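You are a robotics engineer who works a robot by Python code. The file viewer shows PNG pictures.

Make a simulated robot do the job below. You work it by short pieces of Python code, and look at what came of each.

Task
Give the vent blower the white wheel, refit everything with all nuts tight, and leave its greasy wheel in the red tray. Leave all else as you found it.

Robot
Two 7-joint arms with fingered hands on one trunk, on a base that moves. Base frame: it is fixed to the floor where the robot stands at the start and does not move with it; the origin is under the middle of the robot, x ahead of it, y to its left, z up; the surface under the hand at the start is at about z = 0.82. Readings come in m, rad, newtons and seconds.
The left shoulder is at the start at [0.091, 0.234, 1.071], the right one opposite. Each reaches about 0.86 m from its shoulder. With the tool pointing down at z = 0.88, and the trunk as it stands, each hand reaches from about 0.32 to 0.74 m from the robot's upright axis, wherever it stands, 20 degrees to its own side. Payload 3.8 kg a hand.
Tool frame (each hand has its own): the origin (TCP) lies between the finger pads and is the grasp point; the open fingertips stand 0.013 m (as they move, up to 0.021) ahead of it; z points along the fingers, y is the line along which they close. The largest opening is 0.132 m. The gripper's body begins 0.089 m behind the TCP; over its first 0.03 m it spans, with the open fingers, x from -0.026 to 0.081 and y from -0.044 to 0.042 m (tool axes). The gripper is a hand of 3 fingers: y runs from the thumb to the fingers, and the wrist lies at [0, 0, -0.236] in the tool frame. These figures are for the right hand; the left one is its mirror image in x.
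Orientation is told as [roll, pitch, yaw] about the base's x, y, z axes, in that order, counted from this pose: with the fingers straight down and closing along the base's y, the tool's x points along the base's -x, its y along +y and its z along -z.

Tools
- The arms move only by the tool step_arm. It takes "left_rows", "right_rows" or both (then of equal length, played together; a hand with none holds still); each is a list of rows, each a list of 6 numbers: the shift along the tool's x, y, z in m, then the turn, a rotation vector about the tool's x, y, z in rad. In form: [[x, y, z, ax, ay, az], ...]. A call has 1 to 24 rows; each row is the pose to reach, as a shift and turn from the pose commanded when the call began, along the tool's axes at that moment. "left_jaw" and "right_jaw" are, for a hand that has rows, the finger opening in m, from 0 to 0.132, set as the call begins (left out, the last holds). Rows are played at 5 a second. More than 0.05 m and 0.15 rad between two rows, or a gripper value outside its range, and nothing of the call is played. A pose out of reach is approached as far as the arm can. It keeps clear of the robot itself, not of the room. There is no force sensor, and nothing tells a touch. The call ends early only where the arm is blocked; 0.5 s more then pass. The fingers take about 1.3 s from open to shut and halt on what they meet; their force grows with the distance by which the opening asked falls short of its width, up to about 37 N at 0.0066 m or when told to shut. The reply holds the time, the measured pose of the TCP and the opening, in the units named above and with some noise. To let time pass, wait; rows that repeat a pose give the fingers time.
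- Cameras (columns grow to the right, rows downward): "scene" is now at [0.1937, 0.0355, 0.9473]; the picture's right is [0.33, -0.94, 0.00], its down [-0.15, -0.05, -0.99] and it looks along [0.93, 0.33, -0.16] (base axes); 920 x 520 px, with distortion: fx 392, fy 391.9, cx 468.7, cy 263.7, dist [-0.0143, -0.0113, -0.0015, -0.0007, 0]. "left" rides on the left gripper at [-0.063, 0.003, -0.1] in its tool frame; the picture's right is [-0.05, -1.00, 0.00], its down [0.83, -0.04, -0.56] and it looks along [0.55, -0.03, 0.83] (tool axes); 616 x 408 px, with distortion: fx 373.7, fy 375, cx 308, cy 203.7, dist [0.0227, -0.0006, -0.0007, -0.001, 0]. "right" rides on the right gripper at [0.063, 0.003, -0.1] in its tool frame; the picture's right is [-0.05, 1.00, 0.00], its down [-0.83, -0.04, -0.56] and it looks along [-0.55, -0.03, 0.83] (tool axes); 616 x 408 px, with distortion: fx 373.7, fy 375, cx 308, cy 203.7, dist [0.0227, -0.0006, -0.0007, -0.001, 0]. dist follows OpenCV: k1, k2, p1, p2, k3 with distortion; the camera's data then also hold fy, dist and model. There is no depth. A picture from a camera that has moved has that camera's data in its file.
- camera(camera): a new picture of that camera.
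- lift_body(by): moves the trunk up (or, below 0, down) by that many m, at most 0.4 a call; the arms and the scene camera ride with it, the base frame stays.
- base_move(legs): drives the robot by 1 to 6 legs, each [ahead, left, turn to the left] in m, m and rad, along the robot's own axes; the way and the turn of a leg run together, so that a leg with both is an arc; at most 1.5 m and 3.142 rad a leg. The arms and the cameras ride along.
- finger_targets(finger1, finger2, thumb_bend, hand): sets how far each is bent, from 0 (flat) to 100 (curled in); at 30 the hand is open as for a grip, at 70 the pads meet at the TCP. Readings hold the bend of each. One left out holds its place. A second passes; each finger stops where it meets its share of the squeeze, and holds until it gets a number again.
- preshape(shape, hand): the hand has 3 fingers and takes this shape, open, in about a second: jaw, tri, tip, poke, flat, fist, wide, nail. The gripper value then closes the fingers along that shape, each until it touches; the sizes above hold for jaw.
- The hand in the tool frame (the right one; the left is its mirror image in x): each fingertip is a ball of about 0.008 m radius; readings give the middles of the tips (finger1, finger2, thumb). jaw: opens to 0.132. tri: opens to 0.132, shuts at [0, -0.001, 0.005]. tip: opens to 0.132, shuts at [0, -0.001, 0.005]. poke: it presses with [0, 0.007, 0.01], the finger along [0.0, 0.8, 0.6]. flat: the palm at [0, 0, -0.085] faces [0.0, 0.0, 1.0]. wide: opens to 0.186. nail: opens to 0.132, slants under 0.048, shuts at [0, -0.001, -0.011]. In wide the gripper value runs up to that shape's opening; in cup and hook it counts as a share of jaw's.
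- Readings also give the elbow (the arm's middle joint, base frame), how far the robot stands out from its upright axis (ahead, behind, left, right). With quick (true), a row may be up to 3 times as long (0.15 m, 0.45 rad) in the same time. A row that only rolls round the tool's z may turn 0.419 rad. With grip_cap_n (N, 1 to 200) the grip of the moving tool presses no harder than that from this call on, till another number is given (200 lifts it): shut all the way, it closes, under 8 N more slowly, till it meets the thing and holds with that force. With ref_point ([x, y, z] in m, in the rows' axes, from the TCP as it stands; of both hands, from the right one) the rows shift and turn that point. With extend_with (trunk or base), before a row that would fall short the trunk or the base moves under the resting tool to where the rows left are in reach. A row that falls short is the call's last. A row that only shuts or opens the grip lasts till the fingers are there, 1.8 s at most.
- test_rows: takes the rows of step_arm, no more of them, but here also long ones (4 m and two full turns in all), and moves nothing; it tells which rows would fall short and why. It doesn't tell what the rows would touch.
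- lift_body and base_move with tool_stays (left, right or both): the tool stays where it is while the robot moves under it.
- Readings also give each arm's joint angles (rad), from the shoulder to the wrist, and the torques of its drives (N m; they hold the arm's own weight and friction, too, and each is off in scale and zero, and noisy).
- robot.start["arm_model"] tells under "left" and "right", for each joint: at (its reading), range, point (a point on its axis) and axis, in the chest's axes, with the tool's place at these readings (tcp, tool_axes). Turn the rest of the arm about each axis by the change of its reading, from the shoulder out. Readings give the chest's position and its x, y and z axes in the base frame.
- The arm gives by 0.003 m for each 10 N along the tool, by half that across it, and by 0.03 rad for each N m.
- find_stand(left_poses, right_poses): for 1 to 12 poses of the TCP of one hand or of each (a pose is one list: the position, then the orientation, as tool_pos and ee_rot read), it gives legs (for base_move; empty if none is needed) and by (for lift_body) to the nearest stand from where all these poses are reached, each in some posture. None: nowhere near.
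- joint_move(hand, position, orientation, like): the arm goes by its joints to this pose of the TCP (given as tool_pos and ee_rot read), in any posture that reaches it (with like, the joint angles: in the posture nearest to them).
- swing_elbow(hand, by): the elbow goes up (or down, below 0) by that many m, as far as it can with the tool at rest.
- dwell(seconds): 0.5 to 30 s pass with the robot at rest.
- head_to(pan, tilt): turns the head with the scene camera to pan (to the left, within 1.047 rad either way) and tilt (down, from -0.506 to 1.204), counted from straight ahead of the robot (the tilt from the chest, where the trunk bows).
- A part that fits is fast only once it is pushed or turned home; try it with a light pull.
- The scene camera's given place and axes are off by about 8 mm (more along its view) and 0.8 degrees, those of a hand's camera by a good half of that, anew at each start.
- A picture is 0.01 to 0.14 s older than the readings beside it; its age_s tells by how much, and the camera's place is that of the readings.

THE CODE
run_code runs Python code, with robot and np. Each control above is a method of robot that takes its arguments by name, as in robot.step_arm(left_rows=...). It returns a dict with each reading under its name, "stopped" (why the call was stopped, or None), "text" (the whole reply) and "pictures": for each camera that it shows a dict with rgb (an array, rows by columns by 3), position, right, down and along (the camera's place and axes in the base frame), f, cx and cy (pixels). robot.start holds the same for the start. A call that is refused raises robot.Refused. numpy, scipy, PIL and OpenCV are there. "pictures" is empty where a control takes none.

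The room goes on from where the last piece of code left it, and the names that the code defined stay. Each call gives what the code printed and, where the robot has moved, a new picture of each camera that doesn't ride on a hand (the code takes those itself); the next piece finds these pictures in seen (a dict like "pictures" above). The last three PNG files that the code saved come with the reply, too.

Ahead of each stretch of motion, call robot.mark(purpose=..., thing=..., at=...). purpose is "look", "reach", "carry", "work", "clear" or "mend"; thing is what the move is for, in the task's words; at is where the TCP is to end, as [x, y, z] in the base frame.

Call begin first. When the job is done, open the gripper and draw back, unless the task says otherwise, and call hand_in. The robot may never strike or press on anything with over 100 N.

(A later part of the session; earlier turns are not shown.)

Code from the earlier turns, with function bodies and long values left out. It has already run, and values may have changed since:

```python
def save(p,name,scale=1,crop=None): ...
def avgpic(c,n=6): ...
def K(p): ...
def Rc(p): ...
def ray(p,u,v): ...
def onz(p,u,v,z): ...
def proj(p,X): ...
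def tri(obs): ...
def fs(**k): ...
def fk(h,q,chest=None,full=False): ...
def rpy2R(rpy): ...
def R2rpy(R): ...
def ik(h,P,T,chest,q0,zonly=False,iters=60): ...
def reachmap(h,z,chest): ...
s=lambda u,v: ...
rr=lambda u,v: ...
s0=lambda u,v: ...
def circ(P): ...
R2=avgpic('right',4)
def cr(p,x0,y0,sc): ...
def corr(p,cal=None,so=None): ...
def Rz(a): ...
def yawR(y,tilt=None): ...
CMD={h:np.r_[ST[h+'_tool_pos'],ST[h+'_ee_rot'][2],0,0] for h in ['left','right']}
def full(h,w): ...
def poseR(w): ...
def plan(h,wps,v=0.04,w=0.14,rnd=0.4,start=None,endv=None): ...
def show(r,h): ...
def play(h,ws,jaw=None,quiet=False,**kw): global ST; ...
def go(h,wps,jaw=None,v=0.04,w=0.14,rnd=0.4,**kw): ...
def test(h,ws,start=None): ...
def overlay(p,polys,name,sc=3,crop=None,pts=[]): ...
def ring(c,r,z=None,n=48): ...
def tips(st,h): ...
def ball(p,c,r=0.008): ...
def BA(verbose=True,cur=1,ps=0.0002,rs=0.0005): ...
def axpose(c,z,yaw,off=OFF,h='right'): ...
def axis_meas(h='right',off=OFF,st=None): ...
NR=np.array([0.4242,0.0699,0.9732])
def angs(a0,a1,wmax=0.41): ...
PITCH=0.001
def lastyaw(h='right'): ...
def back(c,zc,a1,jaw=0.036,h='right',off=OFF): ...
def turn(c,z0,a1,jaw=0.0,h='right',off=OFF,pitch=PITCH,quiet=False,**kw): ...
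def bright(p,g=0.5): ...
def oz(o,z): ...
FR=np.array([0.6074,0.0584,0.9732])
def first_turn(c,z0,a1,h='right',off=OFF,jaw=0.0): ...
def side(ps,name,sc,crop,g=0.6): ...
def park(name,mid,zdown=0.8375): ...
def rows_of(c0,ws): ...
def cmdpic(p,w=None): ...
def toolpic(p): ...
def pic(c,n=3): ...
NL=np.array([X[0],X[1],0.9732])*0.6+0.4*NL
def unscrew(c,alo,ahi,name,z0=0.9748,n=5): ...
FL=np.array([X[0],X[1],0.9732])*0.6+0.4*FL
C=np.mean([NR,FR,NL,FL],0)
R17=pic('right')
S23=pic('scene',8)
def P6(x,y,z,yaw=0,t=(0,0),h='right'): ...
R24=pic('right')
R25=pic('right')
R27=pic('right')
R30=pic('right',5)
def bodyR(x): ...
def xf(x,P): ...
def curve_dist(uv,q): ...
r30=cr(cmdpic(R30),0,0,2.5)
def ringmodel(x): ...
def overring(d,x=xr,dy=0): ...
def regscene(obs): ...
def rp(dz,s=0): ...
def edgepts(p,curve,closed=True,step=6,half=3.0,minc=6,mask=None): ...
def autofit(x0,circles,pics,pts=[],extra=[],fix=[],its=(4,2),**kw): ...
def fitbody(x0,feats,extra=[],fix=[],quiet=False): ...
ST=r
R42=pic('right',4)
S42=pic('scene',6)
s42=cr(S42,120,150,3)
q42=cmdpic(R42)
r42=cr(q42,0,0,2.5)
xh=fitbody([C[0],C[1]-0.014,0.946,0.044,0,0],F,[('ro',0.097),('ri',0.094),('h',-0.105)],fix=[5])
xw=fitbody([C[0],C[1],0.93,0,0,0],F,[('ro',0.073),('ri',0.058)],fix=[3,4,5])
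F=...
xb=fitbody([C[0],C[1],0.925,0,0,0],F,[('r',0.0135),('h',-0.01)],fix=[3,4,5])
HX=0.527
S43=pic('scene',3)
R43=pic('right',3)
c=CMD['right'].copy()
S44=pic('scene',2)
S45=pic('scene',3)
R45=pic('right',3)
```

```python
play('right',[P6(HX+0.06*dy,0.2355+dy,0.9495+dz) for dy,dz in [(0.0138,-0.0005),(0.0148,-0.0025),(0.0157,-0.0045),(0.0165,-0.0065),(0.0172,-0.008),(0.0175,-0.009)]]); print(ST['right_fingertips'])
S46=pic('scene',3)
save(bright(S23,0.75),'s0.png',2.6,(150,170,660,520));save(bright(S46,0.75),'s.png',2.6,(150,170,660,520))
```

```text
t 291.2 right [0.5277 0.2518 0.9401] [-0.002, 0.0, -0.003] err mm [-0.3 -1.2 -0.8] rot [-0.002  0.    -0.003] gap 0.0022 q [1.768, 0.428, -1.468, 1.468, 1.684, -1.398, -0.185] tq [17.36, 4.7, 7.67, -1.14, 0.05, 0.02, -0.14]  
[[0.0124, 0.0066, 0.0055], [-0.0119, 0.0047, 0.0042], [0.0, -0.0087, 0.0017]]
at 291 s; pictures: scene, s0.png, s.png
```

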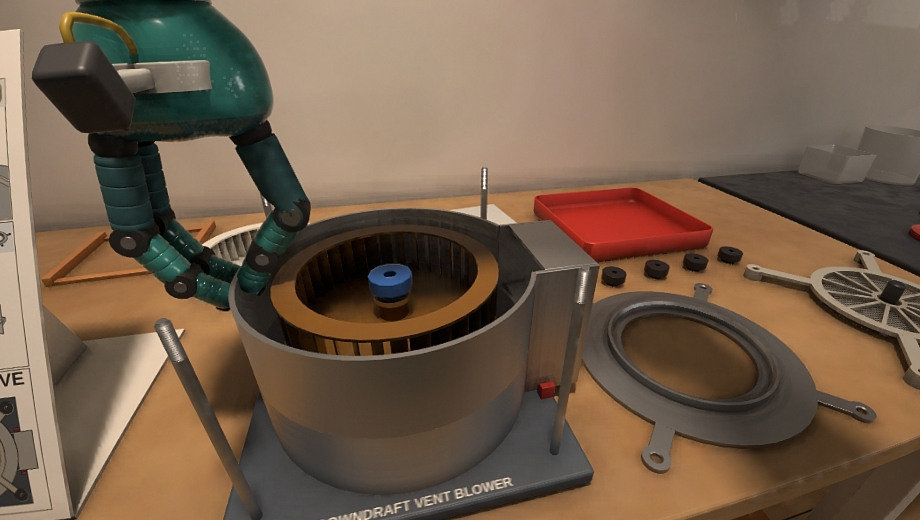

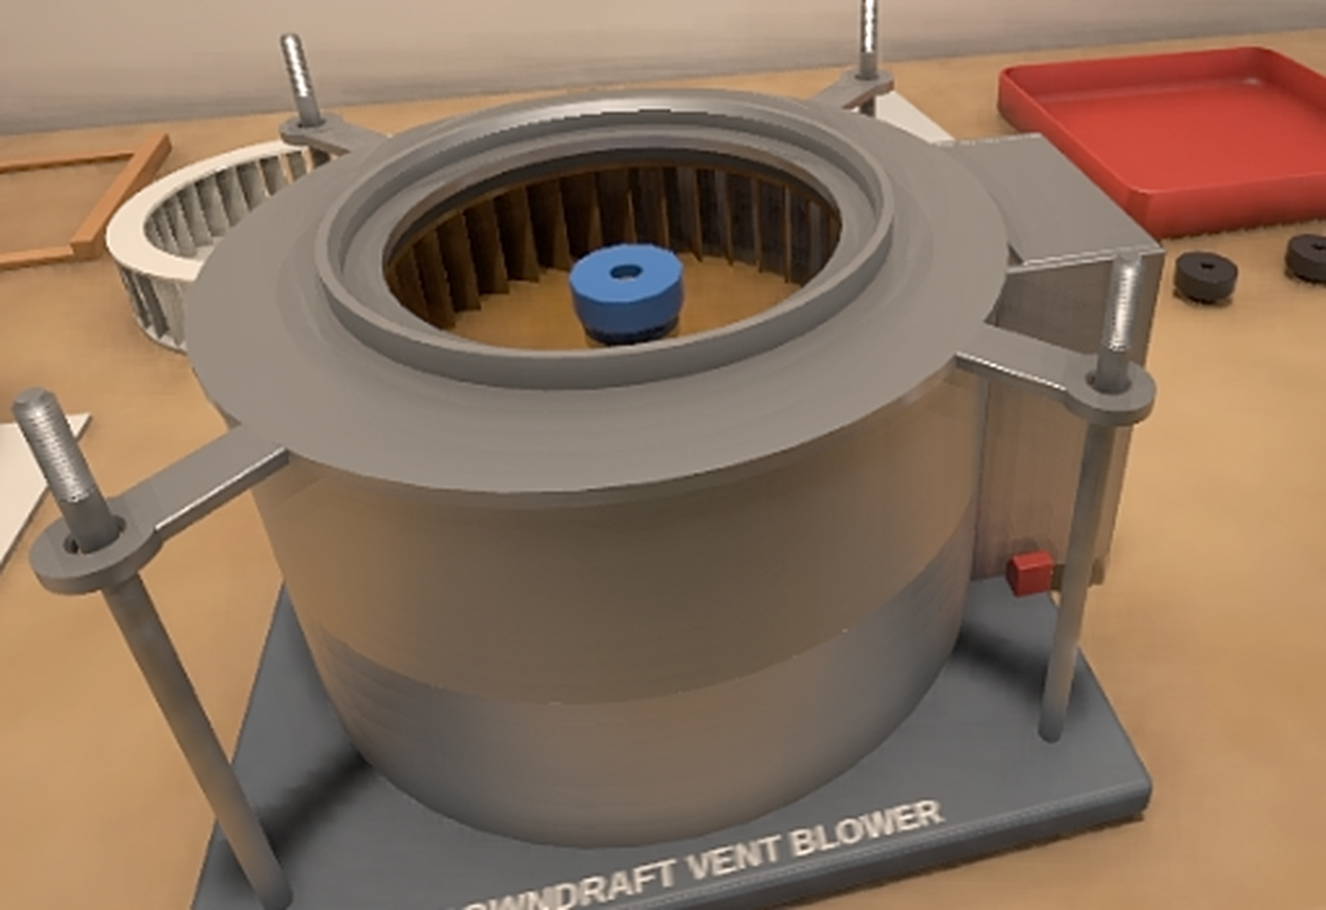

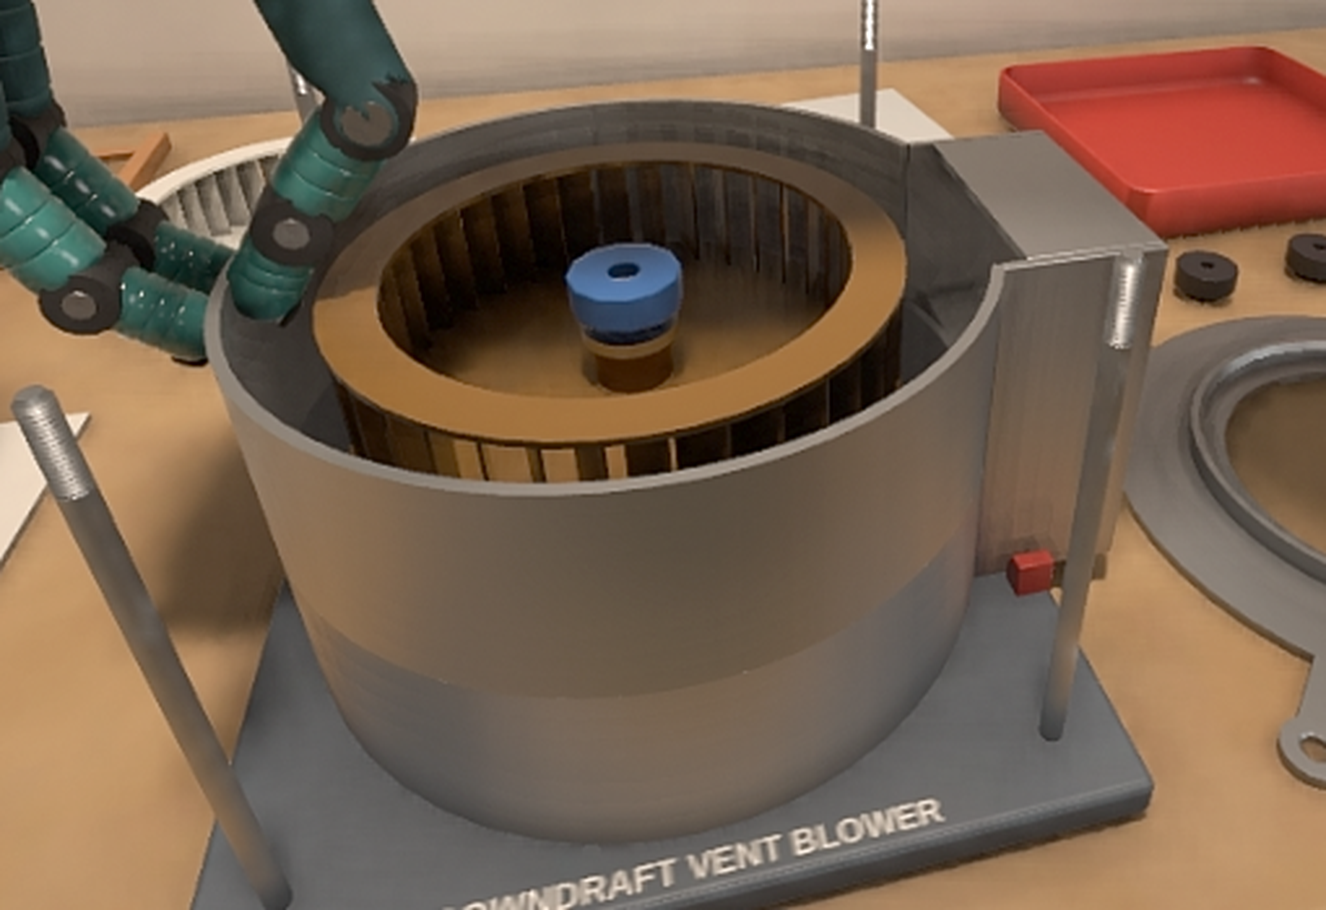

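```python
c=CMD['right'].copy()
play('right',[c+[0,0,-0.0005,0,0,0],c+[0,0,0.006,0,0,0],c+[0,0,0.02,0,0,0]],jaw=0.014,grip_cap_n=200)
SH=np.array([0.5215,0.1564,0.930])
robot.mark(purpose='reach',thing='blue nut',at=[SH[0],SH[1],0.9315])
go('right',[[0.527,0.245,1.0,-0.4],axpose(SH,1.01,-2.0),axpose(SH,0.965,-2.7)],jaw=0.04)
R47=pic('right',4);S47=pic('scene',5)
overlay(bright(cmdpic(R47),0.7),[ring(SH,0.015),ring(SH,0.061,0.9335),ring(SH,0.0754,0.9335),ring(C,0.098,0.9405)],'r.png',2.5,None,[SH])
overlay(bright(S47,0.75),[ring(SH,0.015),ring(C,0.098,0.9405),ring(C,0.098,0.8325)],'s.png',3,(150,130,660,520))
```

```text
t 293.5 right [0.5287 0.2534 0.9603] [-0.002, 0.0, -0.003] err mm [ 0.7  0.4 -0.6] rot [-0.002  0.    -0.003] gap 0.0137 q [1.805, 0.438, -1.461, 1.466, 1.723, -1.417, -0.194] tq [16.63, 3.82, 7.14, -1.4, -0.01, 0.25, -0.17]  
t 298.2 right [0.5203 0.1583 0.9651] [0.003, 0.002, -2.703] err mm [-0.3  0.3 -0.3] rot [-0.002 -0.003 -0.003] gap 0.0396 q [1.906, 0.726, -1.663, 1.742, 1.827, -1.244, 2.459] tq [15.77, 3.79, 7.26, -1.73, 0.18, 0.11, -0.13]
at 298 s; pictures: scene, r.png, s.png
```

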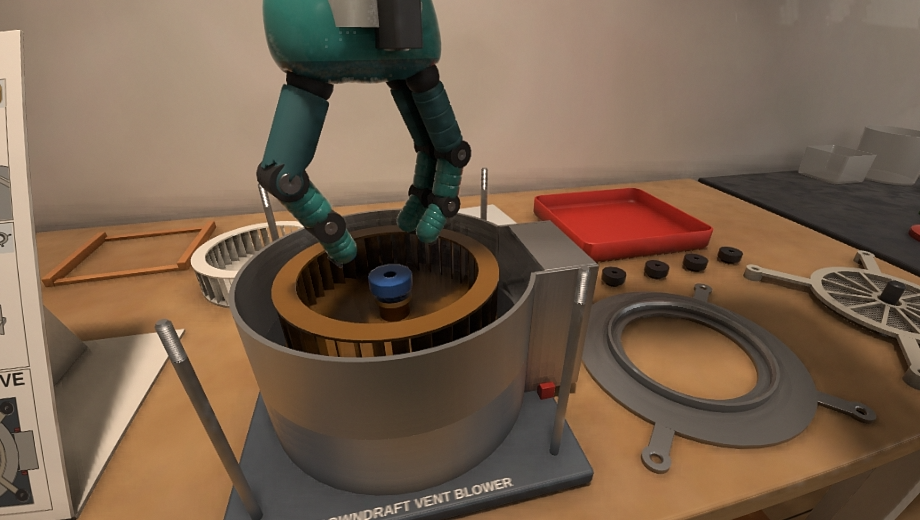

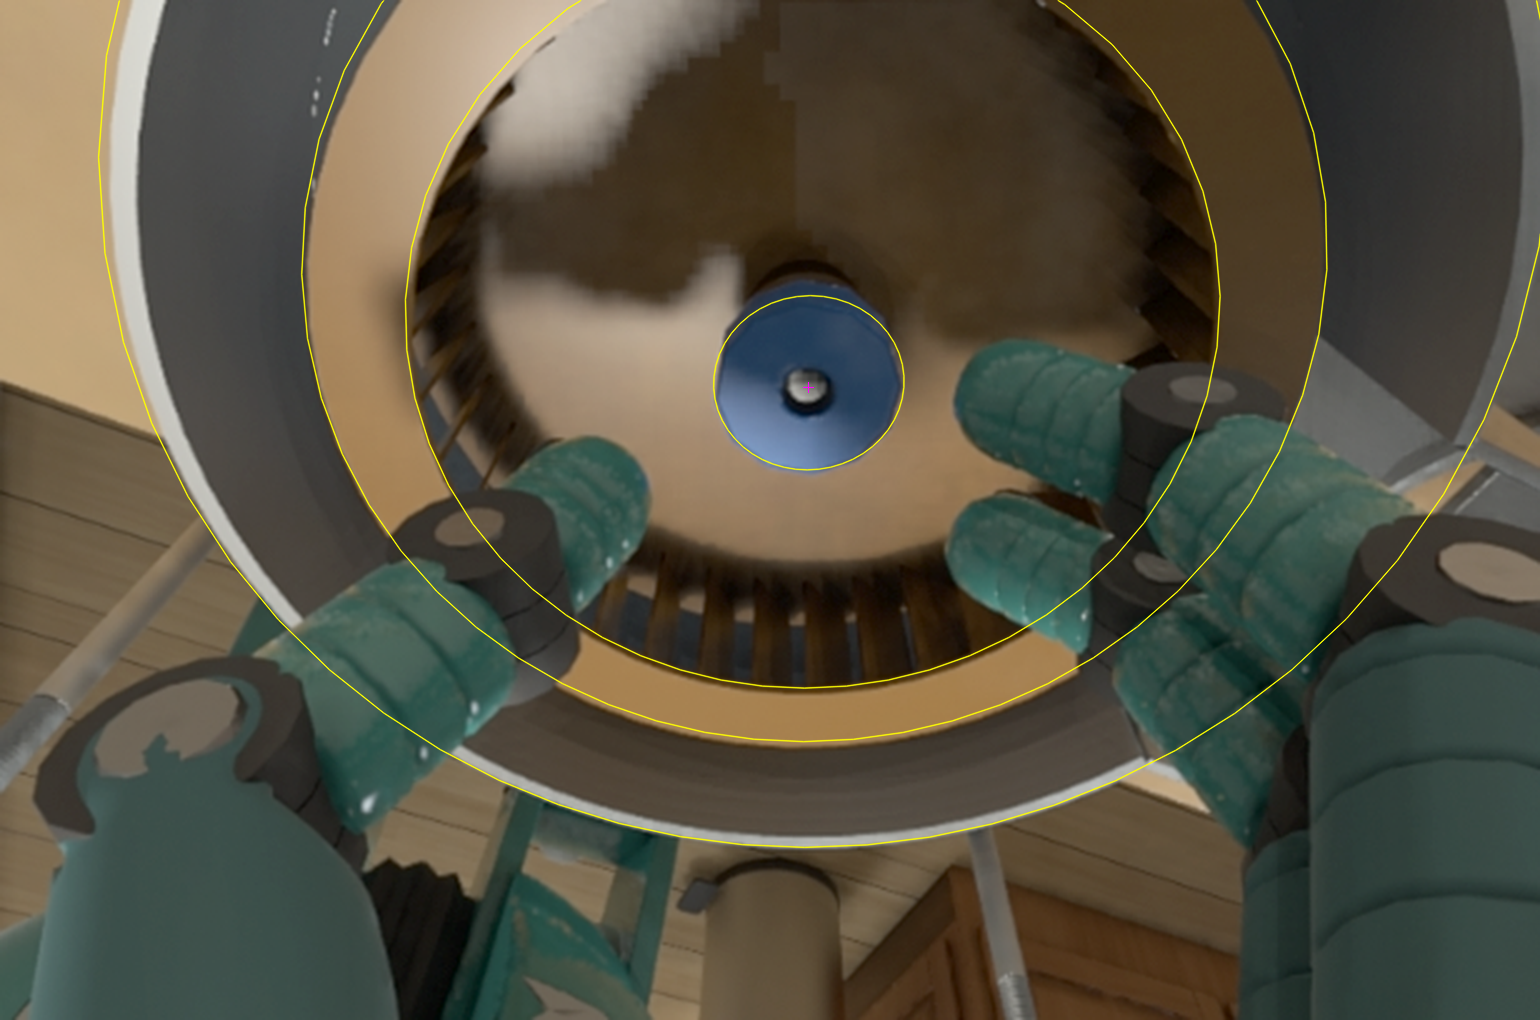

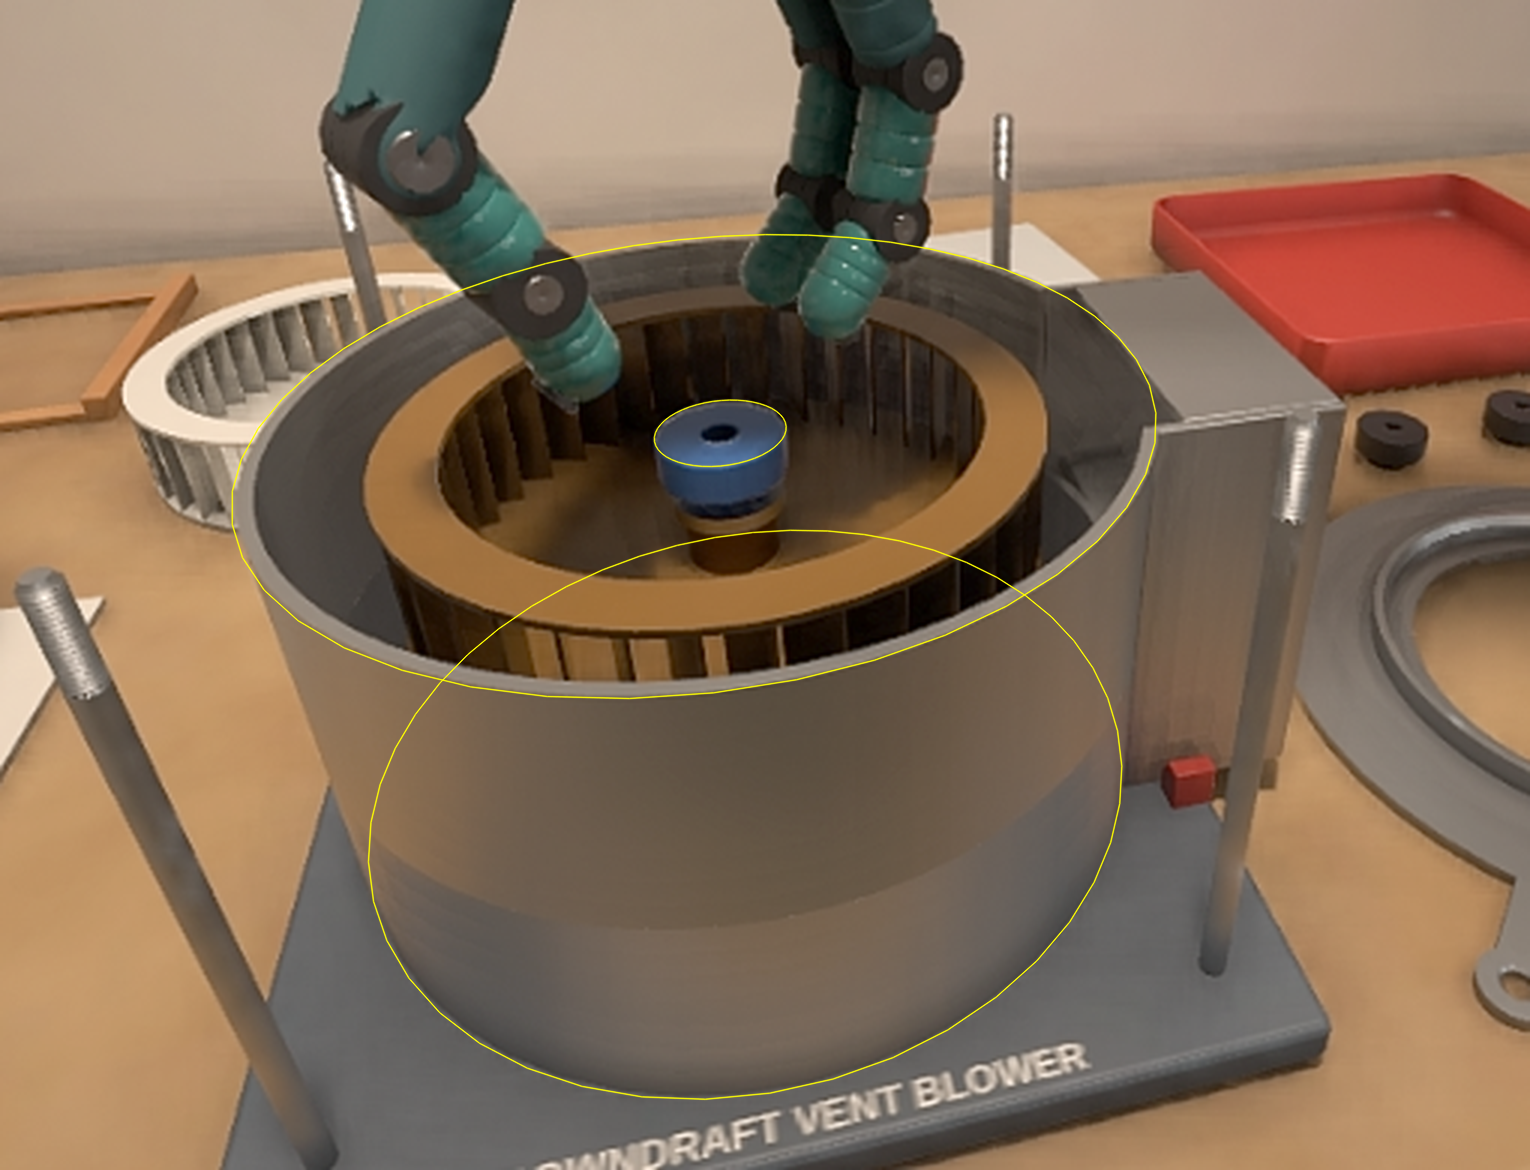

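```python
s47=cr(S47,150,130,3); q47=cmdpic(R47); r47=cr(q47,0,0,2.5)
regscene([(s47(40,579),NL),(s47(1303,414),NR),(s47(1003,117),FR)])
xw=autofit(xw[:6],[('ro',0),('ri',0)],[S47,q47,q42,cmdpic(R24)][:3],extra=[('ro',0.075),('ri',0.0605)],fix=[3,4,5],its=(3,2),step=14,minc=12)
xb=autofit(xb[:6],[('r',0)],[S47,q47,q42,S42],extra=[('r',0.0147)],fix=[3,4,5],its=(3,2),step=4,minc=8)
SH=np.array([(xb[0]+xw[0])/2,(xb[1]+xw[1])/2,xb[2]]); print(SH)
ZB=SH[2]+0.0015
go('right',[axpose(SH,ZB,-3.05)],jaw=0.04,v=0.015)
robot.mark(purpose='work',thing='blue nut',at=[SH[0],SH[1],ZB])
c=CMD['right'].copy()
play('right',[c],jaw=0.0)
R48=pic('right',2);S48=pic('scene',3)
play('right',[axpose(SH,ZB,-3.05+a) for a in [0.03,0.08,0.15,0.23,0.31,0.39]])
R49=pic('right',2);S49=pic('scene',3)
side([S48,S49],'s.png',3,(250,190,520,380),0.7); side([R48,R49],'r.png',2,(110,0,520,408),0.7)
```

```text
reg [-0.0002  0.0005 -0.0008  0.003   0.0005  0.002 ] [-0.  -0.  -0.   0.2  0.1 -0.4]
pose [ 0.5212  0.1563  0.9345 -0.     -0.      0.    ] {'ro': 0.0749, 'ri': 0.0604} med 0.51 max 4.8
pose [ 0.5208  0.1561  0.9348 -0.     -0.      0.    ] {'ro': 0.0747, 'ri': 0.0603} med 0.38 max 2.2
170 pts
pose [ 0.5212  0.1565  0.9304 -0.     -0.      0.    ] {'r': 0.0148} med 0.36 max 4.0
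pose [ 0.5212  0.1565  0.9304 -0.     -0.      0.    ] {'r': 0.0147} med 0.39 max 1.6
118 pts
[0.521  0.1563 0.9304]
t 299.4 right [0.5216 0.1576 0.9319] [0.002, -0.001, -3.051] err mm [ 0.9 -0.5 -0.4] rot [-0.002  0.001 -0.001] gap 0.0396 q [1.887, 0.693, -1.733, 1.733, 1.799, -1.168, 2.813] tq [16.62, 3.92, 6.73, -1.38, 0.0, 0.26, -0.05]  
t 300.8 right [0.5208 0.1596 0.9309] [0.001, 0.002, -3.048] err mm [ 0.1  1.5 -1.4] rot [-0.001 -0.002  0.002] gap 0.0223 q [1.887, 0.693, -1.733, 1.733, 1.799, -1.168, 2.812] tq [16.92, 3.9, 6.87, -2.1, -0.01, -0.17, -0.04]  
t 302.4 right [0.5193 0.1582 0.9309] [0.005, 0.003, -2.666] err mm [-0.7  0.3 -1.4] rot [-0.003 -0.005 -0.006] gap 0.0221 q [1.859, 0.698, -1.698, 1.74, 1.768, -1.196, 2.445] tq [16.24, 3.69, 7.49, -1.84, -0.35, 0.23, -0.31]
at 302 s; pictures: scene, s.png, r.png
```

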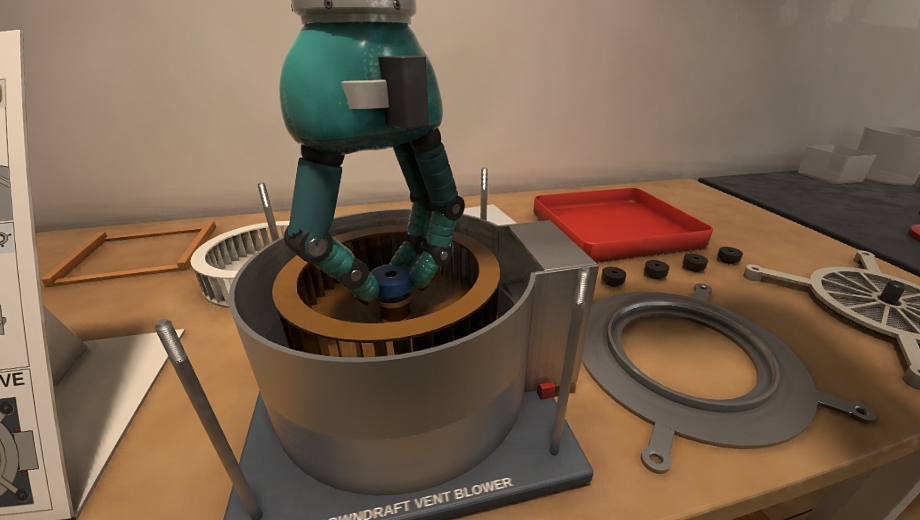

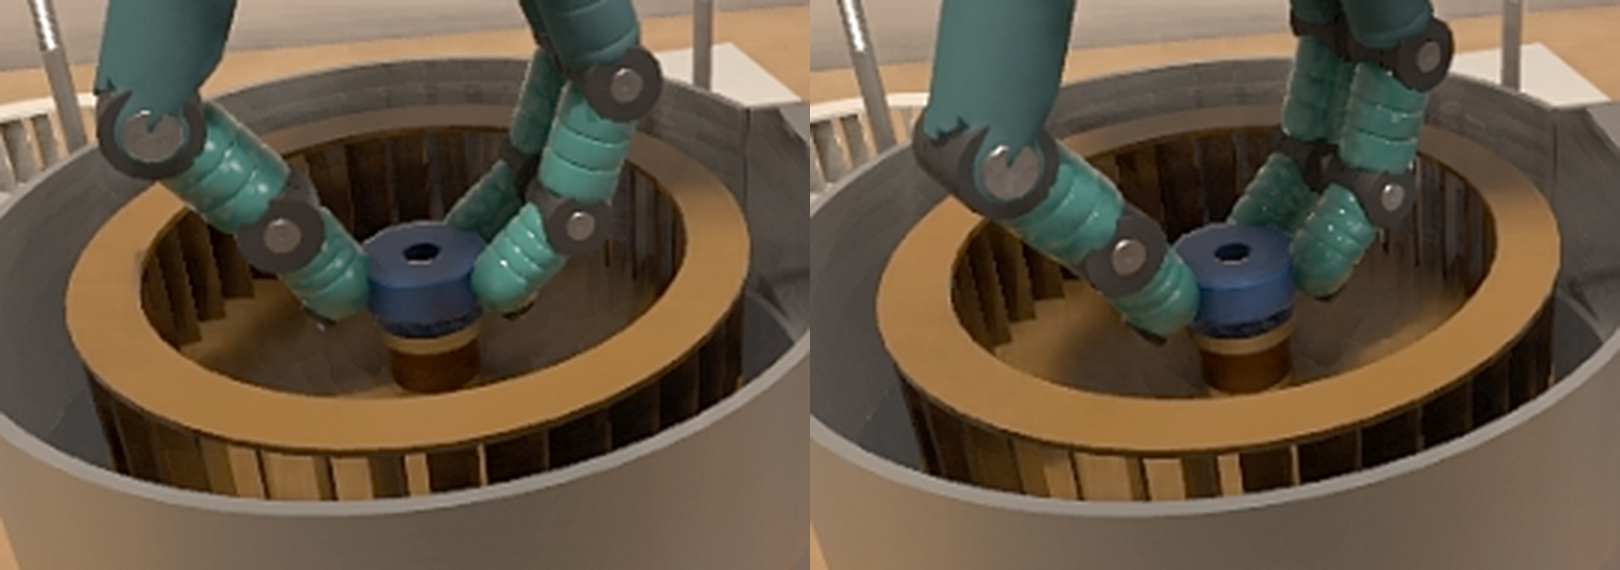

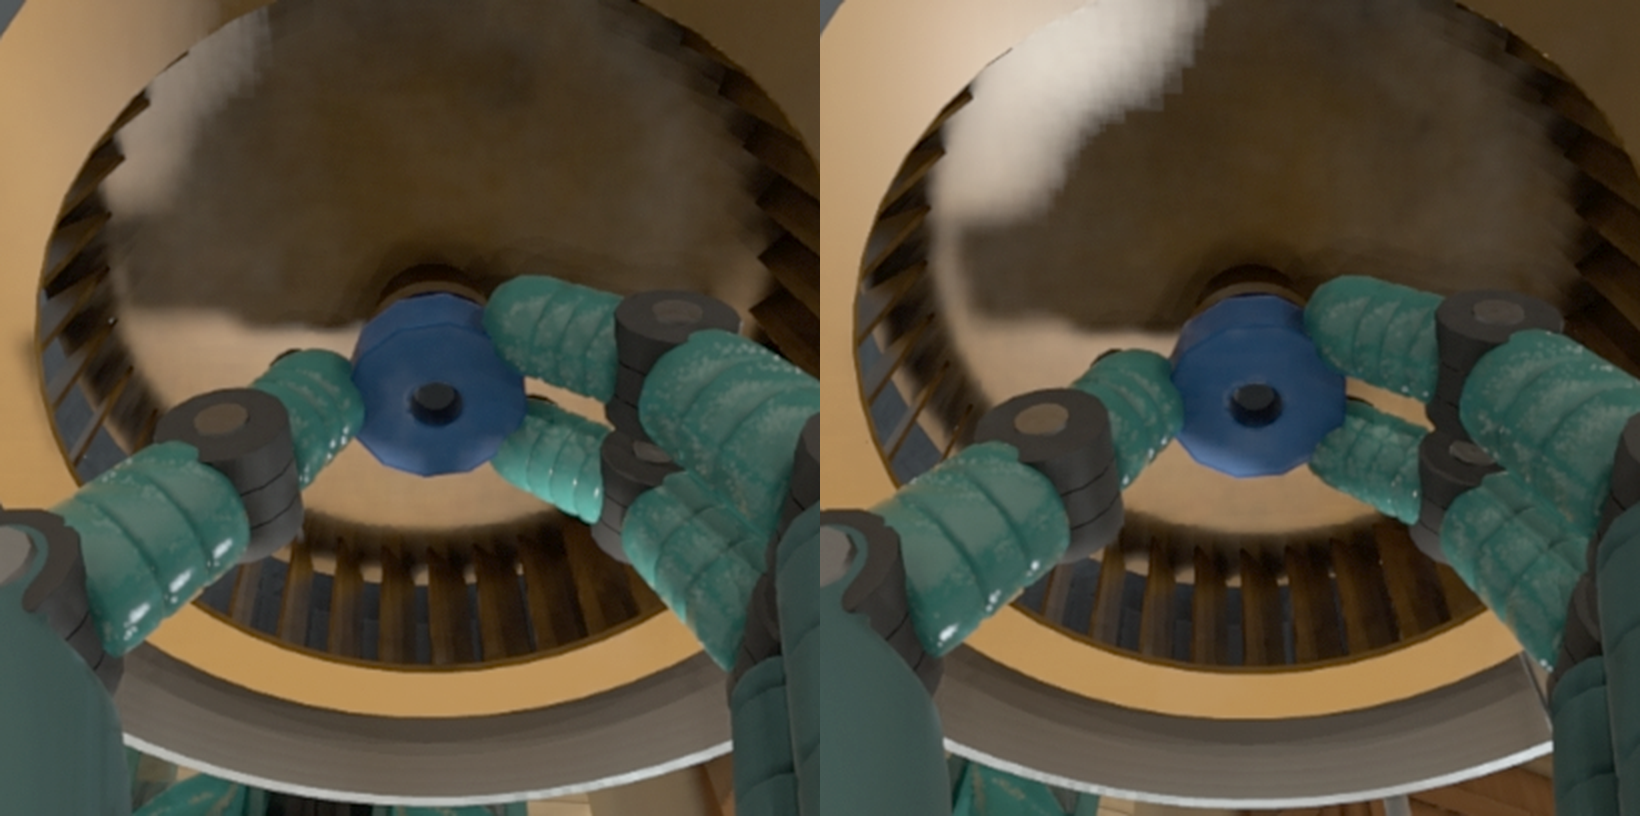

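```python
play('right',[axpose(SH,ZB+PITCH*(a+3.05)/6.283,a) for a in angs(-2.66,2.6)]); t=5.65
S50=pic('scene',3);R50=pic('right',2)
for i in range(1):
    zc=ZB+PITCH*t/6.283
    back(SH,zc,-3.1,jaw=0.04); turn(SH,zc,2.6,jaw=0.014); t+=5.7
S51=pic('scene',3);R51=pic('right',2)
side([S48,S50,S51],'s.png',5,(335,240,445,370),0.6); side([R48,R50,R51],'r.png',4,(260,110,390,250),0.7)
```

```text
t 305.6 right [0.524  0.1572 0.9332] [0.004, 0.0, 2.601] err mm [ 2.2 -0.7 -0. ] rot [-0.003  0.002  0.001] gap 0.0221 q [1.702, 0.7, -1.487, 1.728, 1.653, -1.367, -2.812] tq [16.09, 2.23, 7.65, -0.11, 0.64, 0.38, -0.1]  
t 314.3 right [0.5218 0.1578 0.934 ] [0.001, 0.002, 2.601] err mm [ 0.  -0.1 -0.1] rot [-0.002 -0.001  0.001] gap 0.0234 q [1.696, 0.7, -1.482, 1.731, 1.644, -1.372, -2.806] tq [17.82, 3.77, 8.29, -0.86, -0.12, 0.12, -0.16]
at 314 s; pictures: scene, s.png, r.png
```

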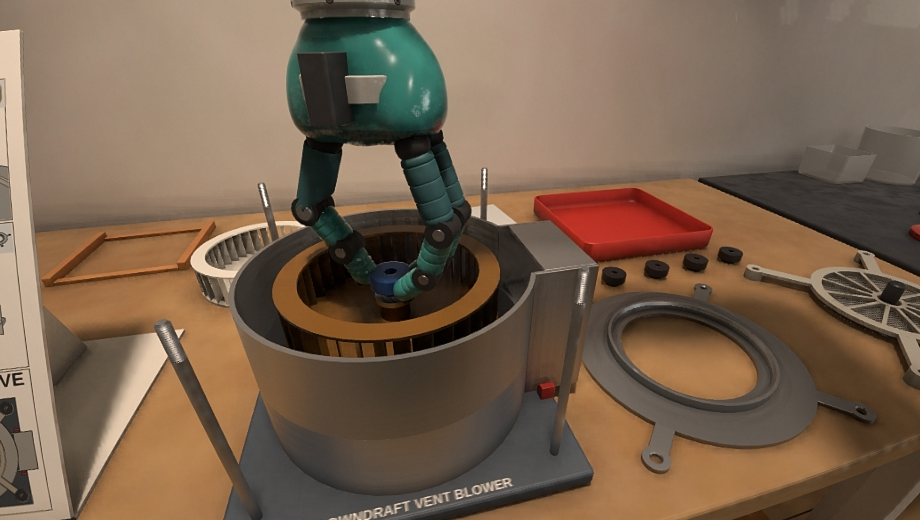

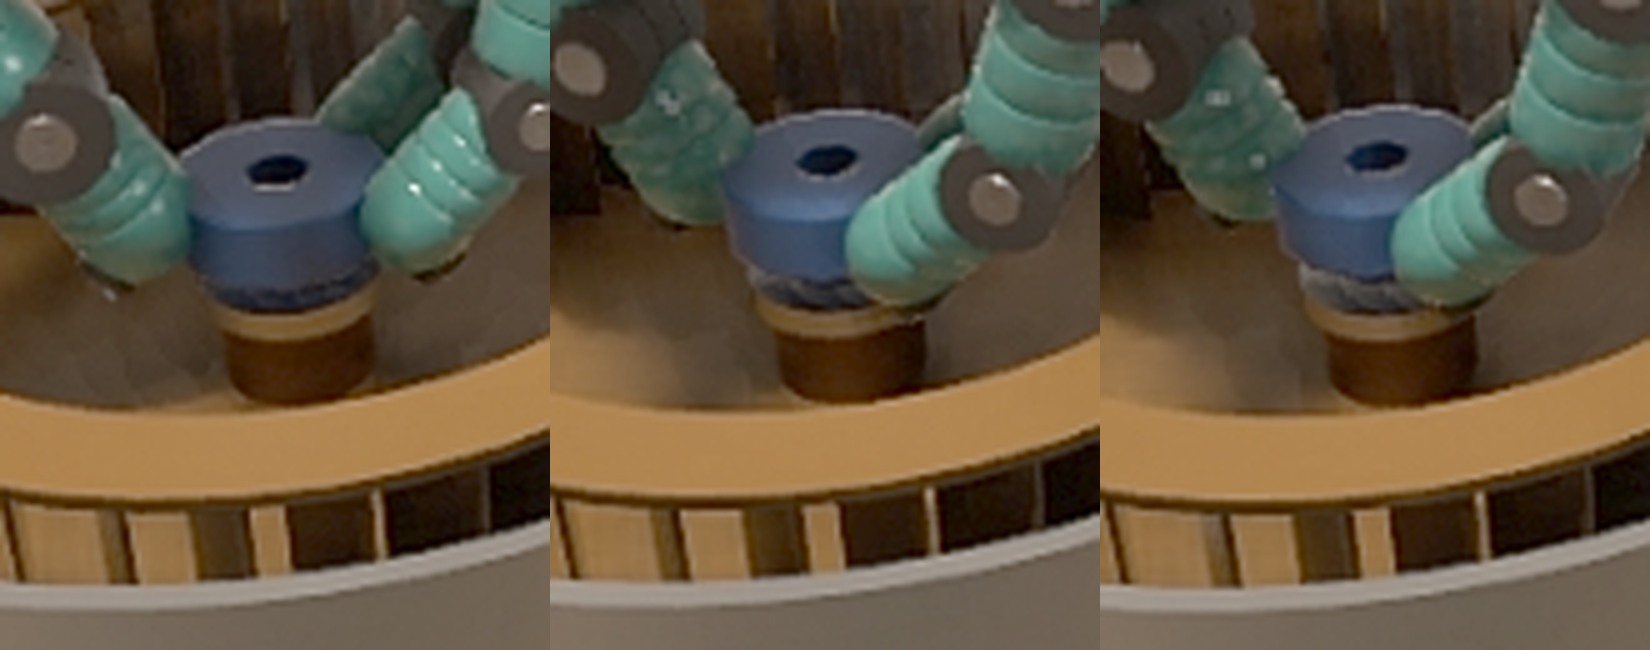

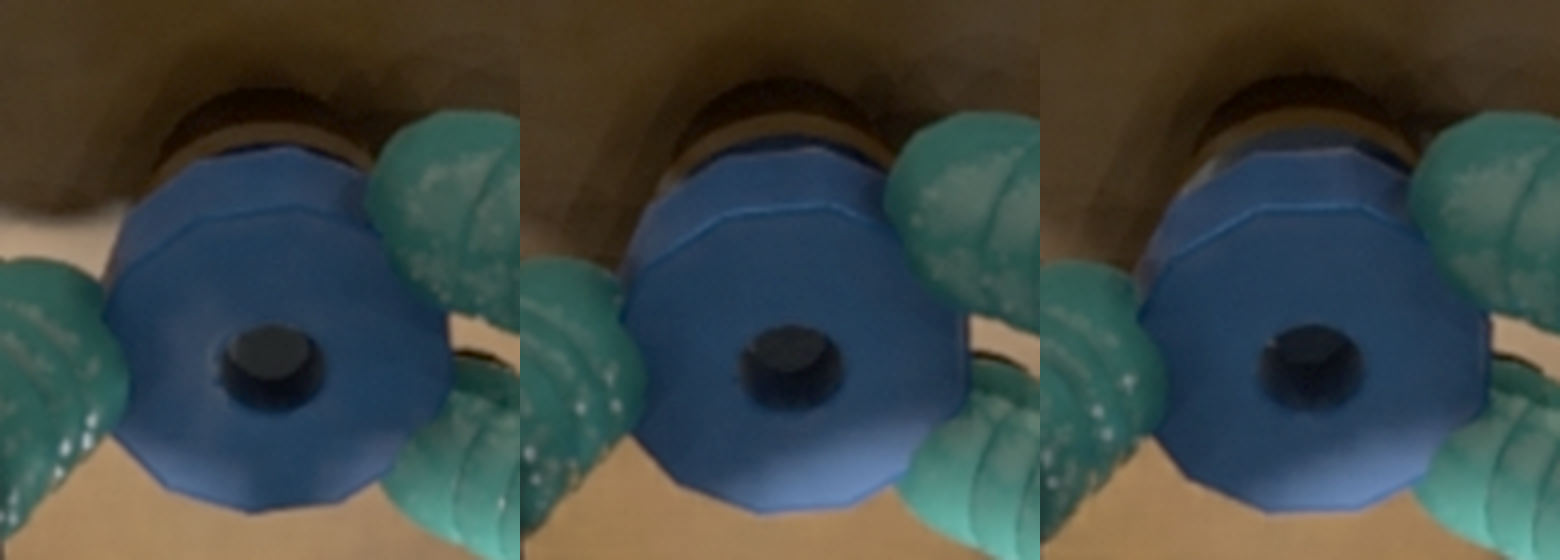

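```python
PB=0.00125
for i in range(3):
    zc=ZB+PB*t/6.283
    back(SH,zc,-3.1,jaw=0.04); turn(SH,zc,2.6,jaw=0.014,pitch=PB); t+=5.7
S52=pic('scene',3);R52=pic('right',2); zb=ST['right_tool_pos'][2]
w=CMD['right'].copy(); w[2]+=0.004
play('right',[w]); print('turned',t,'pull',ST['right_tool_pos'][2]-zb)
S53=pic('scene',3);R53=pic('right',2)
side([S52,S53],'s.png',6,(335,230,445,350),0.6); side([R52,R53],'r.png',5,(260,100,390,250),0.7)
```

```text
t 323.5 right [0.5224 0.1576 0.9346] [0.0, 0.001, 2.597] err mm [ 0.6 -0.3 -1.1] rot [-0.001 -0.001 -0.003] gap 0.0233 q [1.7, 0.707, -1.477, 1.737, 1.646, -1.374, -2.805] tq [18.17, 4.58, 8.67, -0.52, 0.17, -0.14, -0.06]  
t 333.4 right [0.5233 0.1586 0.9365] [0.005, -0.002, 2.598] err mm [ 1.5  0.7 -0.4] rot [-0.003  0.004 -0.002] gap 0.0253 q [1.696, 0.702, -1.471, 1.728, 1.651, -1.382, -2.81] tq [18.25, 4.02, 8.87, 0.1, 0.41, 0.18, -0.06]  
t 342.7 right [0.5213 0.158  0.9376] [-0.005, -0.001, 2.6] err mm [-0.5  0.1 -0.4] rot [ 0.005 -0.002 -0.   ] gap 0.0238 q [1.695, 0.707, -1.463, 1.735, 1.646, -1.381, -2.81] tq [16.43, 2.93, 7.7, -1.22, 0.21, 0.03, -0.08]  
t 343.2 right [0.522  0.157  0.9419] [-0.005, -0.001, 2.599] err mm [ 0.2 -0.9 -0.1] rot [ 0.005 -0.002 -0.001] gap 0.0238 q [1.698, 0.714, -1.459, 1.74, 1.653, -1.388, -2.808] tq [16.25, 3.76, 7.64, -0.72, 0.14, 0.18, -0.06]  
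turned 28.45 pull 0.0042999999999999705
at 343 s; pictures: scene, s.png, r.png
```

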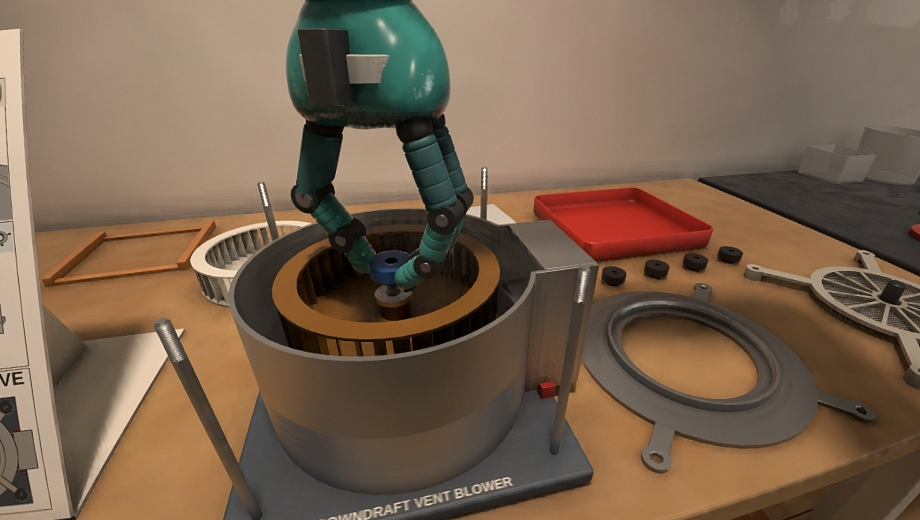

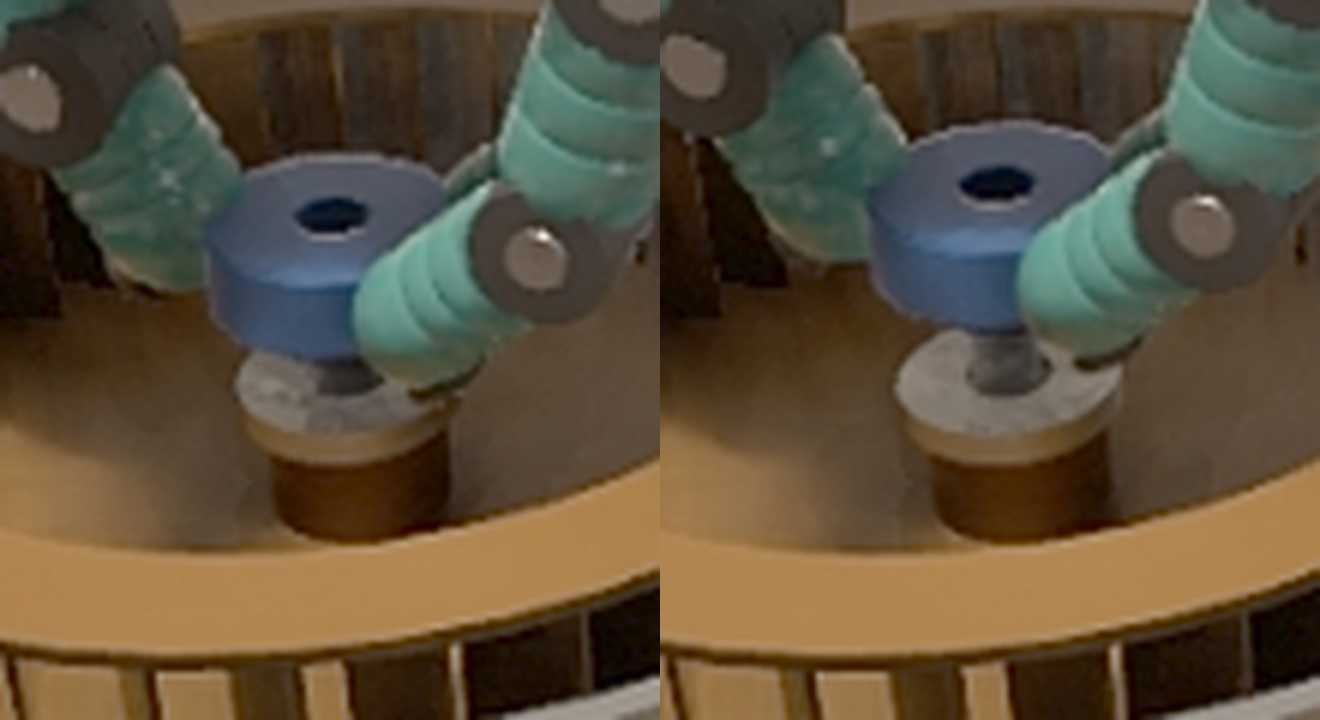

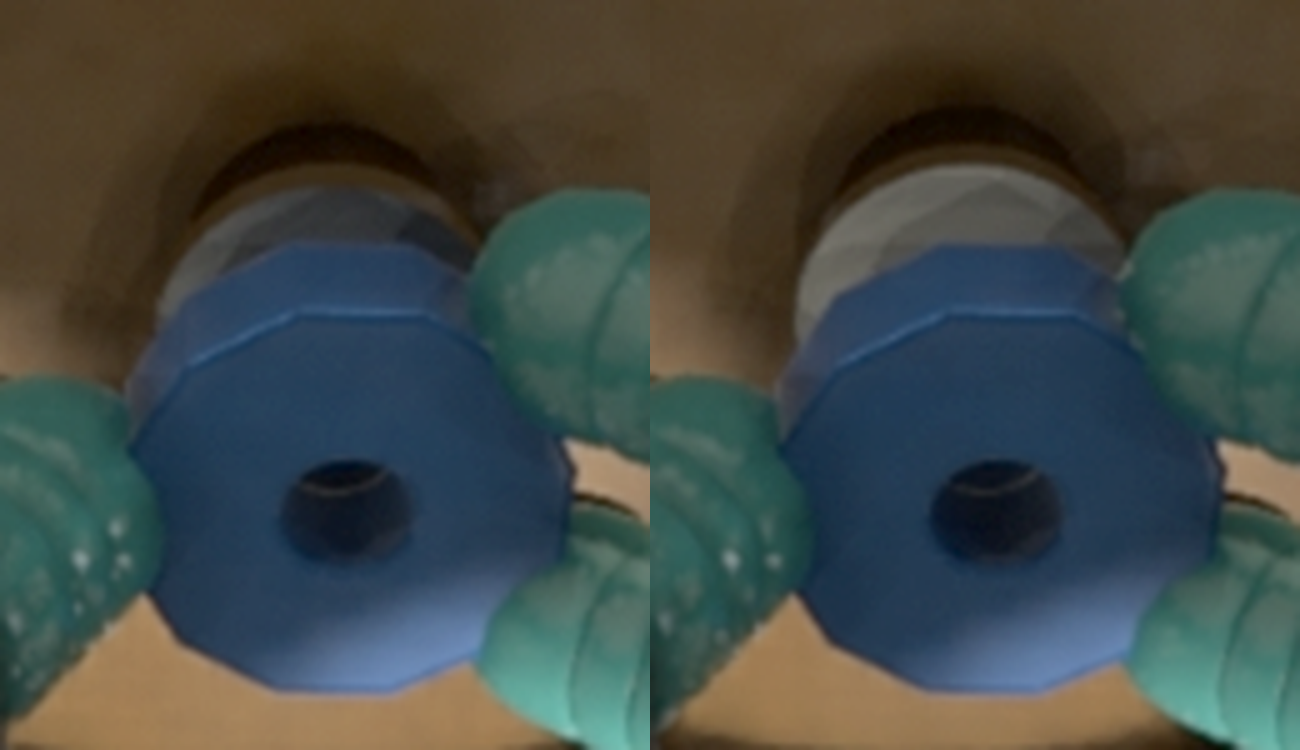

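```python
def onaxis(o,c):
    p0,d=ray(corr(o[0]),o[1],o[2]); t=((np.array(c[:2])-p0[:2])@d[:2])/(d[:2]@d[:2]); X=p0+t*d; return X
s53=cr(S53,335,230,6)
print('washer top',onaxis(s53(1008-660,373),SH),'nut top',onaxis(s53(997-660,184),SH))
for nm,uv,r_ in [('washer top',(1012-660,435),0.0135),('washer bottom',(1018-660,464),0.0135),('hub foot',(1023-660,541),0.0112),('head bottom',(1000-660,332),0.0147)]:
    p0,d=ray(corr(S53),*s53(*uv)[1:]); u=d[:2]/np.linalg.norm(d[:2]); print(nm,onaxis(s53(*uv),SH[:2]-u*r_))
print('widths',[np.linalg.norm(onaxis(s53(a-660,v),SH)-onaxis(s53(b-660,v),SH)) for a,b,v in [(896,1121,380),(933,1110,490),(972,1042,355),(965,1050,373)]])
WH,e=tri([(corr(o[0]),o[1],o[2]) for o in [cr(R2,335,110,8)(518,572),cr(cmdpic(R25),0,0,2.5)(933,788),r30(1006,653),cr(cmdpic(R17),0,0,2.5)(1125,733),cr(cmdpic(R27,np.r_[R27['cmd']]),0,0,1.4)(524,492)]][:4]); print('white hub',WH,e)
xww=autofit([WH[0],WH[1],0.862,0,0,0],[('ro',0),('ri',0)],[R2,cmdpic(R25),cmdpic(R30),S42],extra=[('ro',0.0747),('ri',0.0603)],fix=[3,4,5],its=(8,4,2),step=8,minc=15)
overlay(cmdpic(R25),[xf(xww,ring([0,0,0],xww[6])),xf(xww,ring([0,0,0],xww[7])),ring(WH,0.011),ring(WH,0.011,0.823),ring(WH,0.0747,0.8205)],'r.png',7,(285,235,475,395))
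overlay(S42,[xf(xww,ring([0,0,0],xww[6])),xf(xww,ring([0,0,0],xww[7])),ring(WH,0.0747,0.8205)],'s.png',7,(180,205,330,320))
```

```text
washer top [0.5209 0.1559 0.9145] nut top [0.5208 0.1547 0.9399]
washer top [0.5075 0.1571 0.9148]
washer bottom [0.5075 0.1569 0.9107]
hub foot [0.5098 0.1571 0.8981]
head bottom [0.5063 0.1572 0.9294]
widths [np.float64(0.026236519172350377), np.float64(0.021297766605496846), np.float64(0.008130270235246363), np.float64(0.00991706398051136)]
white hub [0.7561 0.2856 0.8335] [0.0009502206829185426, 0.0009087540852146217, 0.0005127264291200608, 0.0022325495849344432]
pose [ 0.7558  0.2861  0.8577 -0.      0.     -0.    ] {'ro': 0.0747, 'ri': 0.0602} med 0.28 max 10.6
pose [ 0.7557  0.2861  0.8577 -0.      0.     -0.    ] {'ro': 0.0747, 'ri': 0.0602} med 0.27 max 4.3
pose [ 0.7554  0.286   0.858  -0.      0.     -0.    ] {'ro': 0.0746, 'ri': 0.0601} med 0.30 max 2.3
248 pts
at 343 s; pictures: r.png, s.png
```

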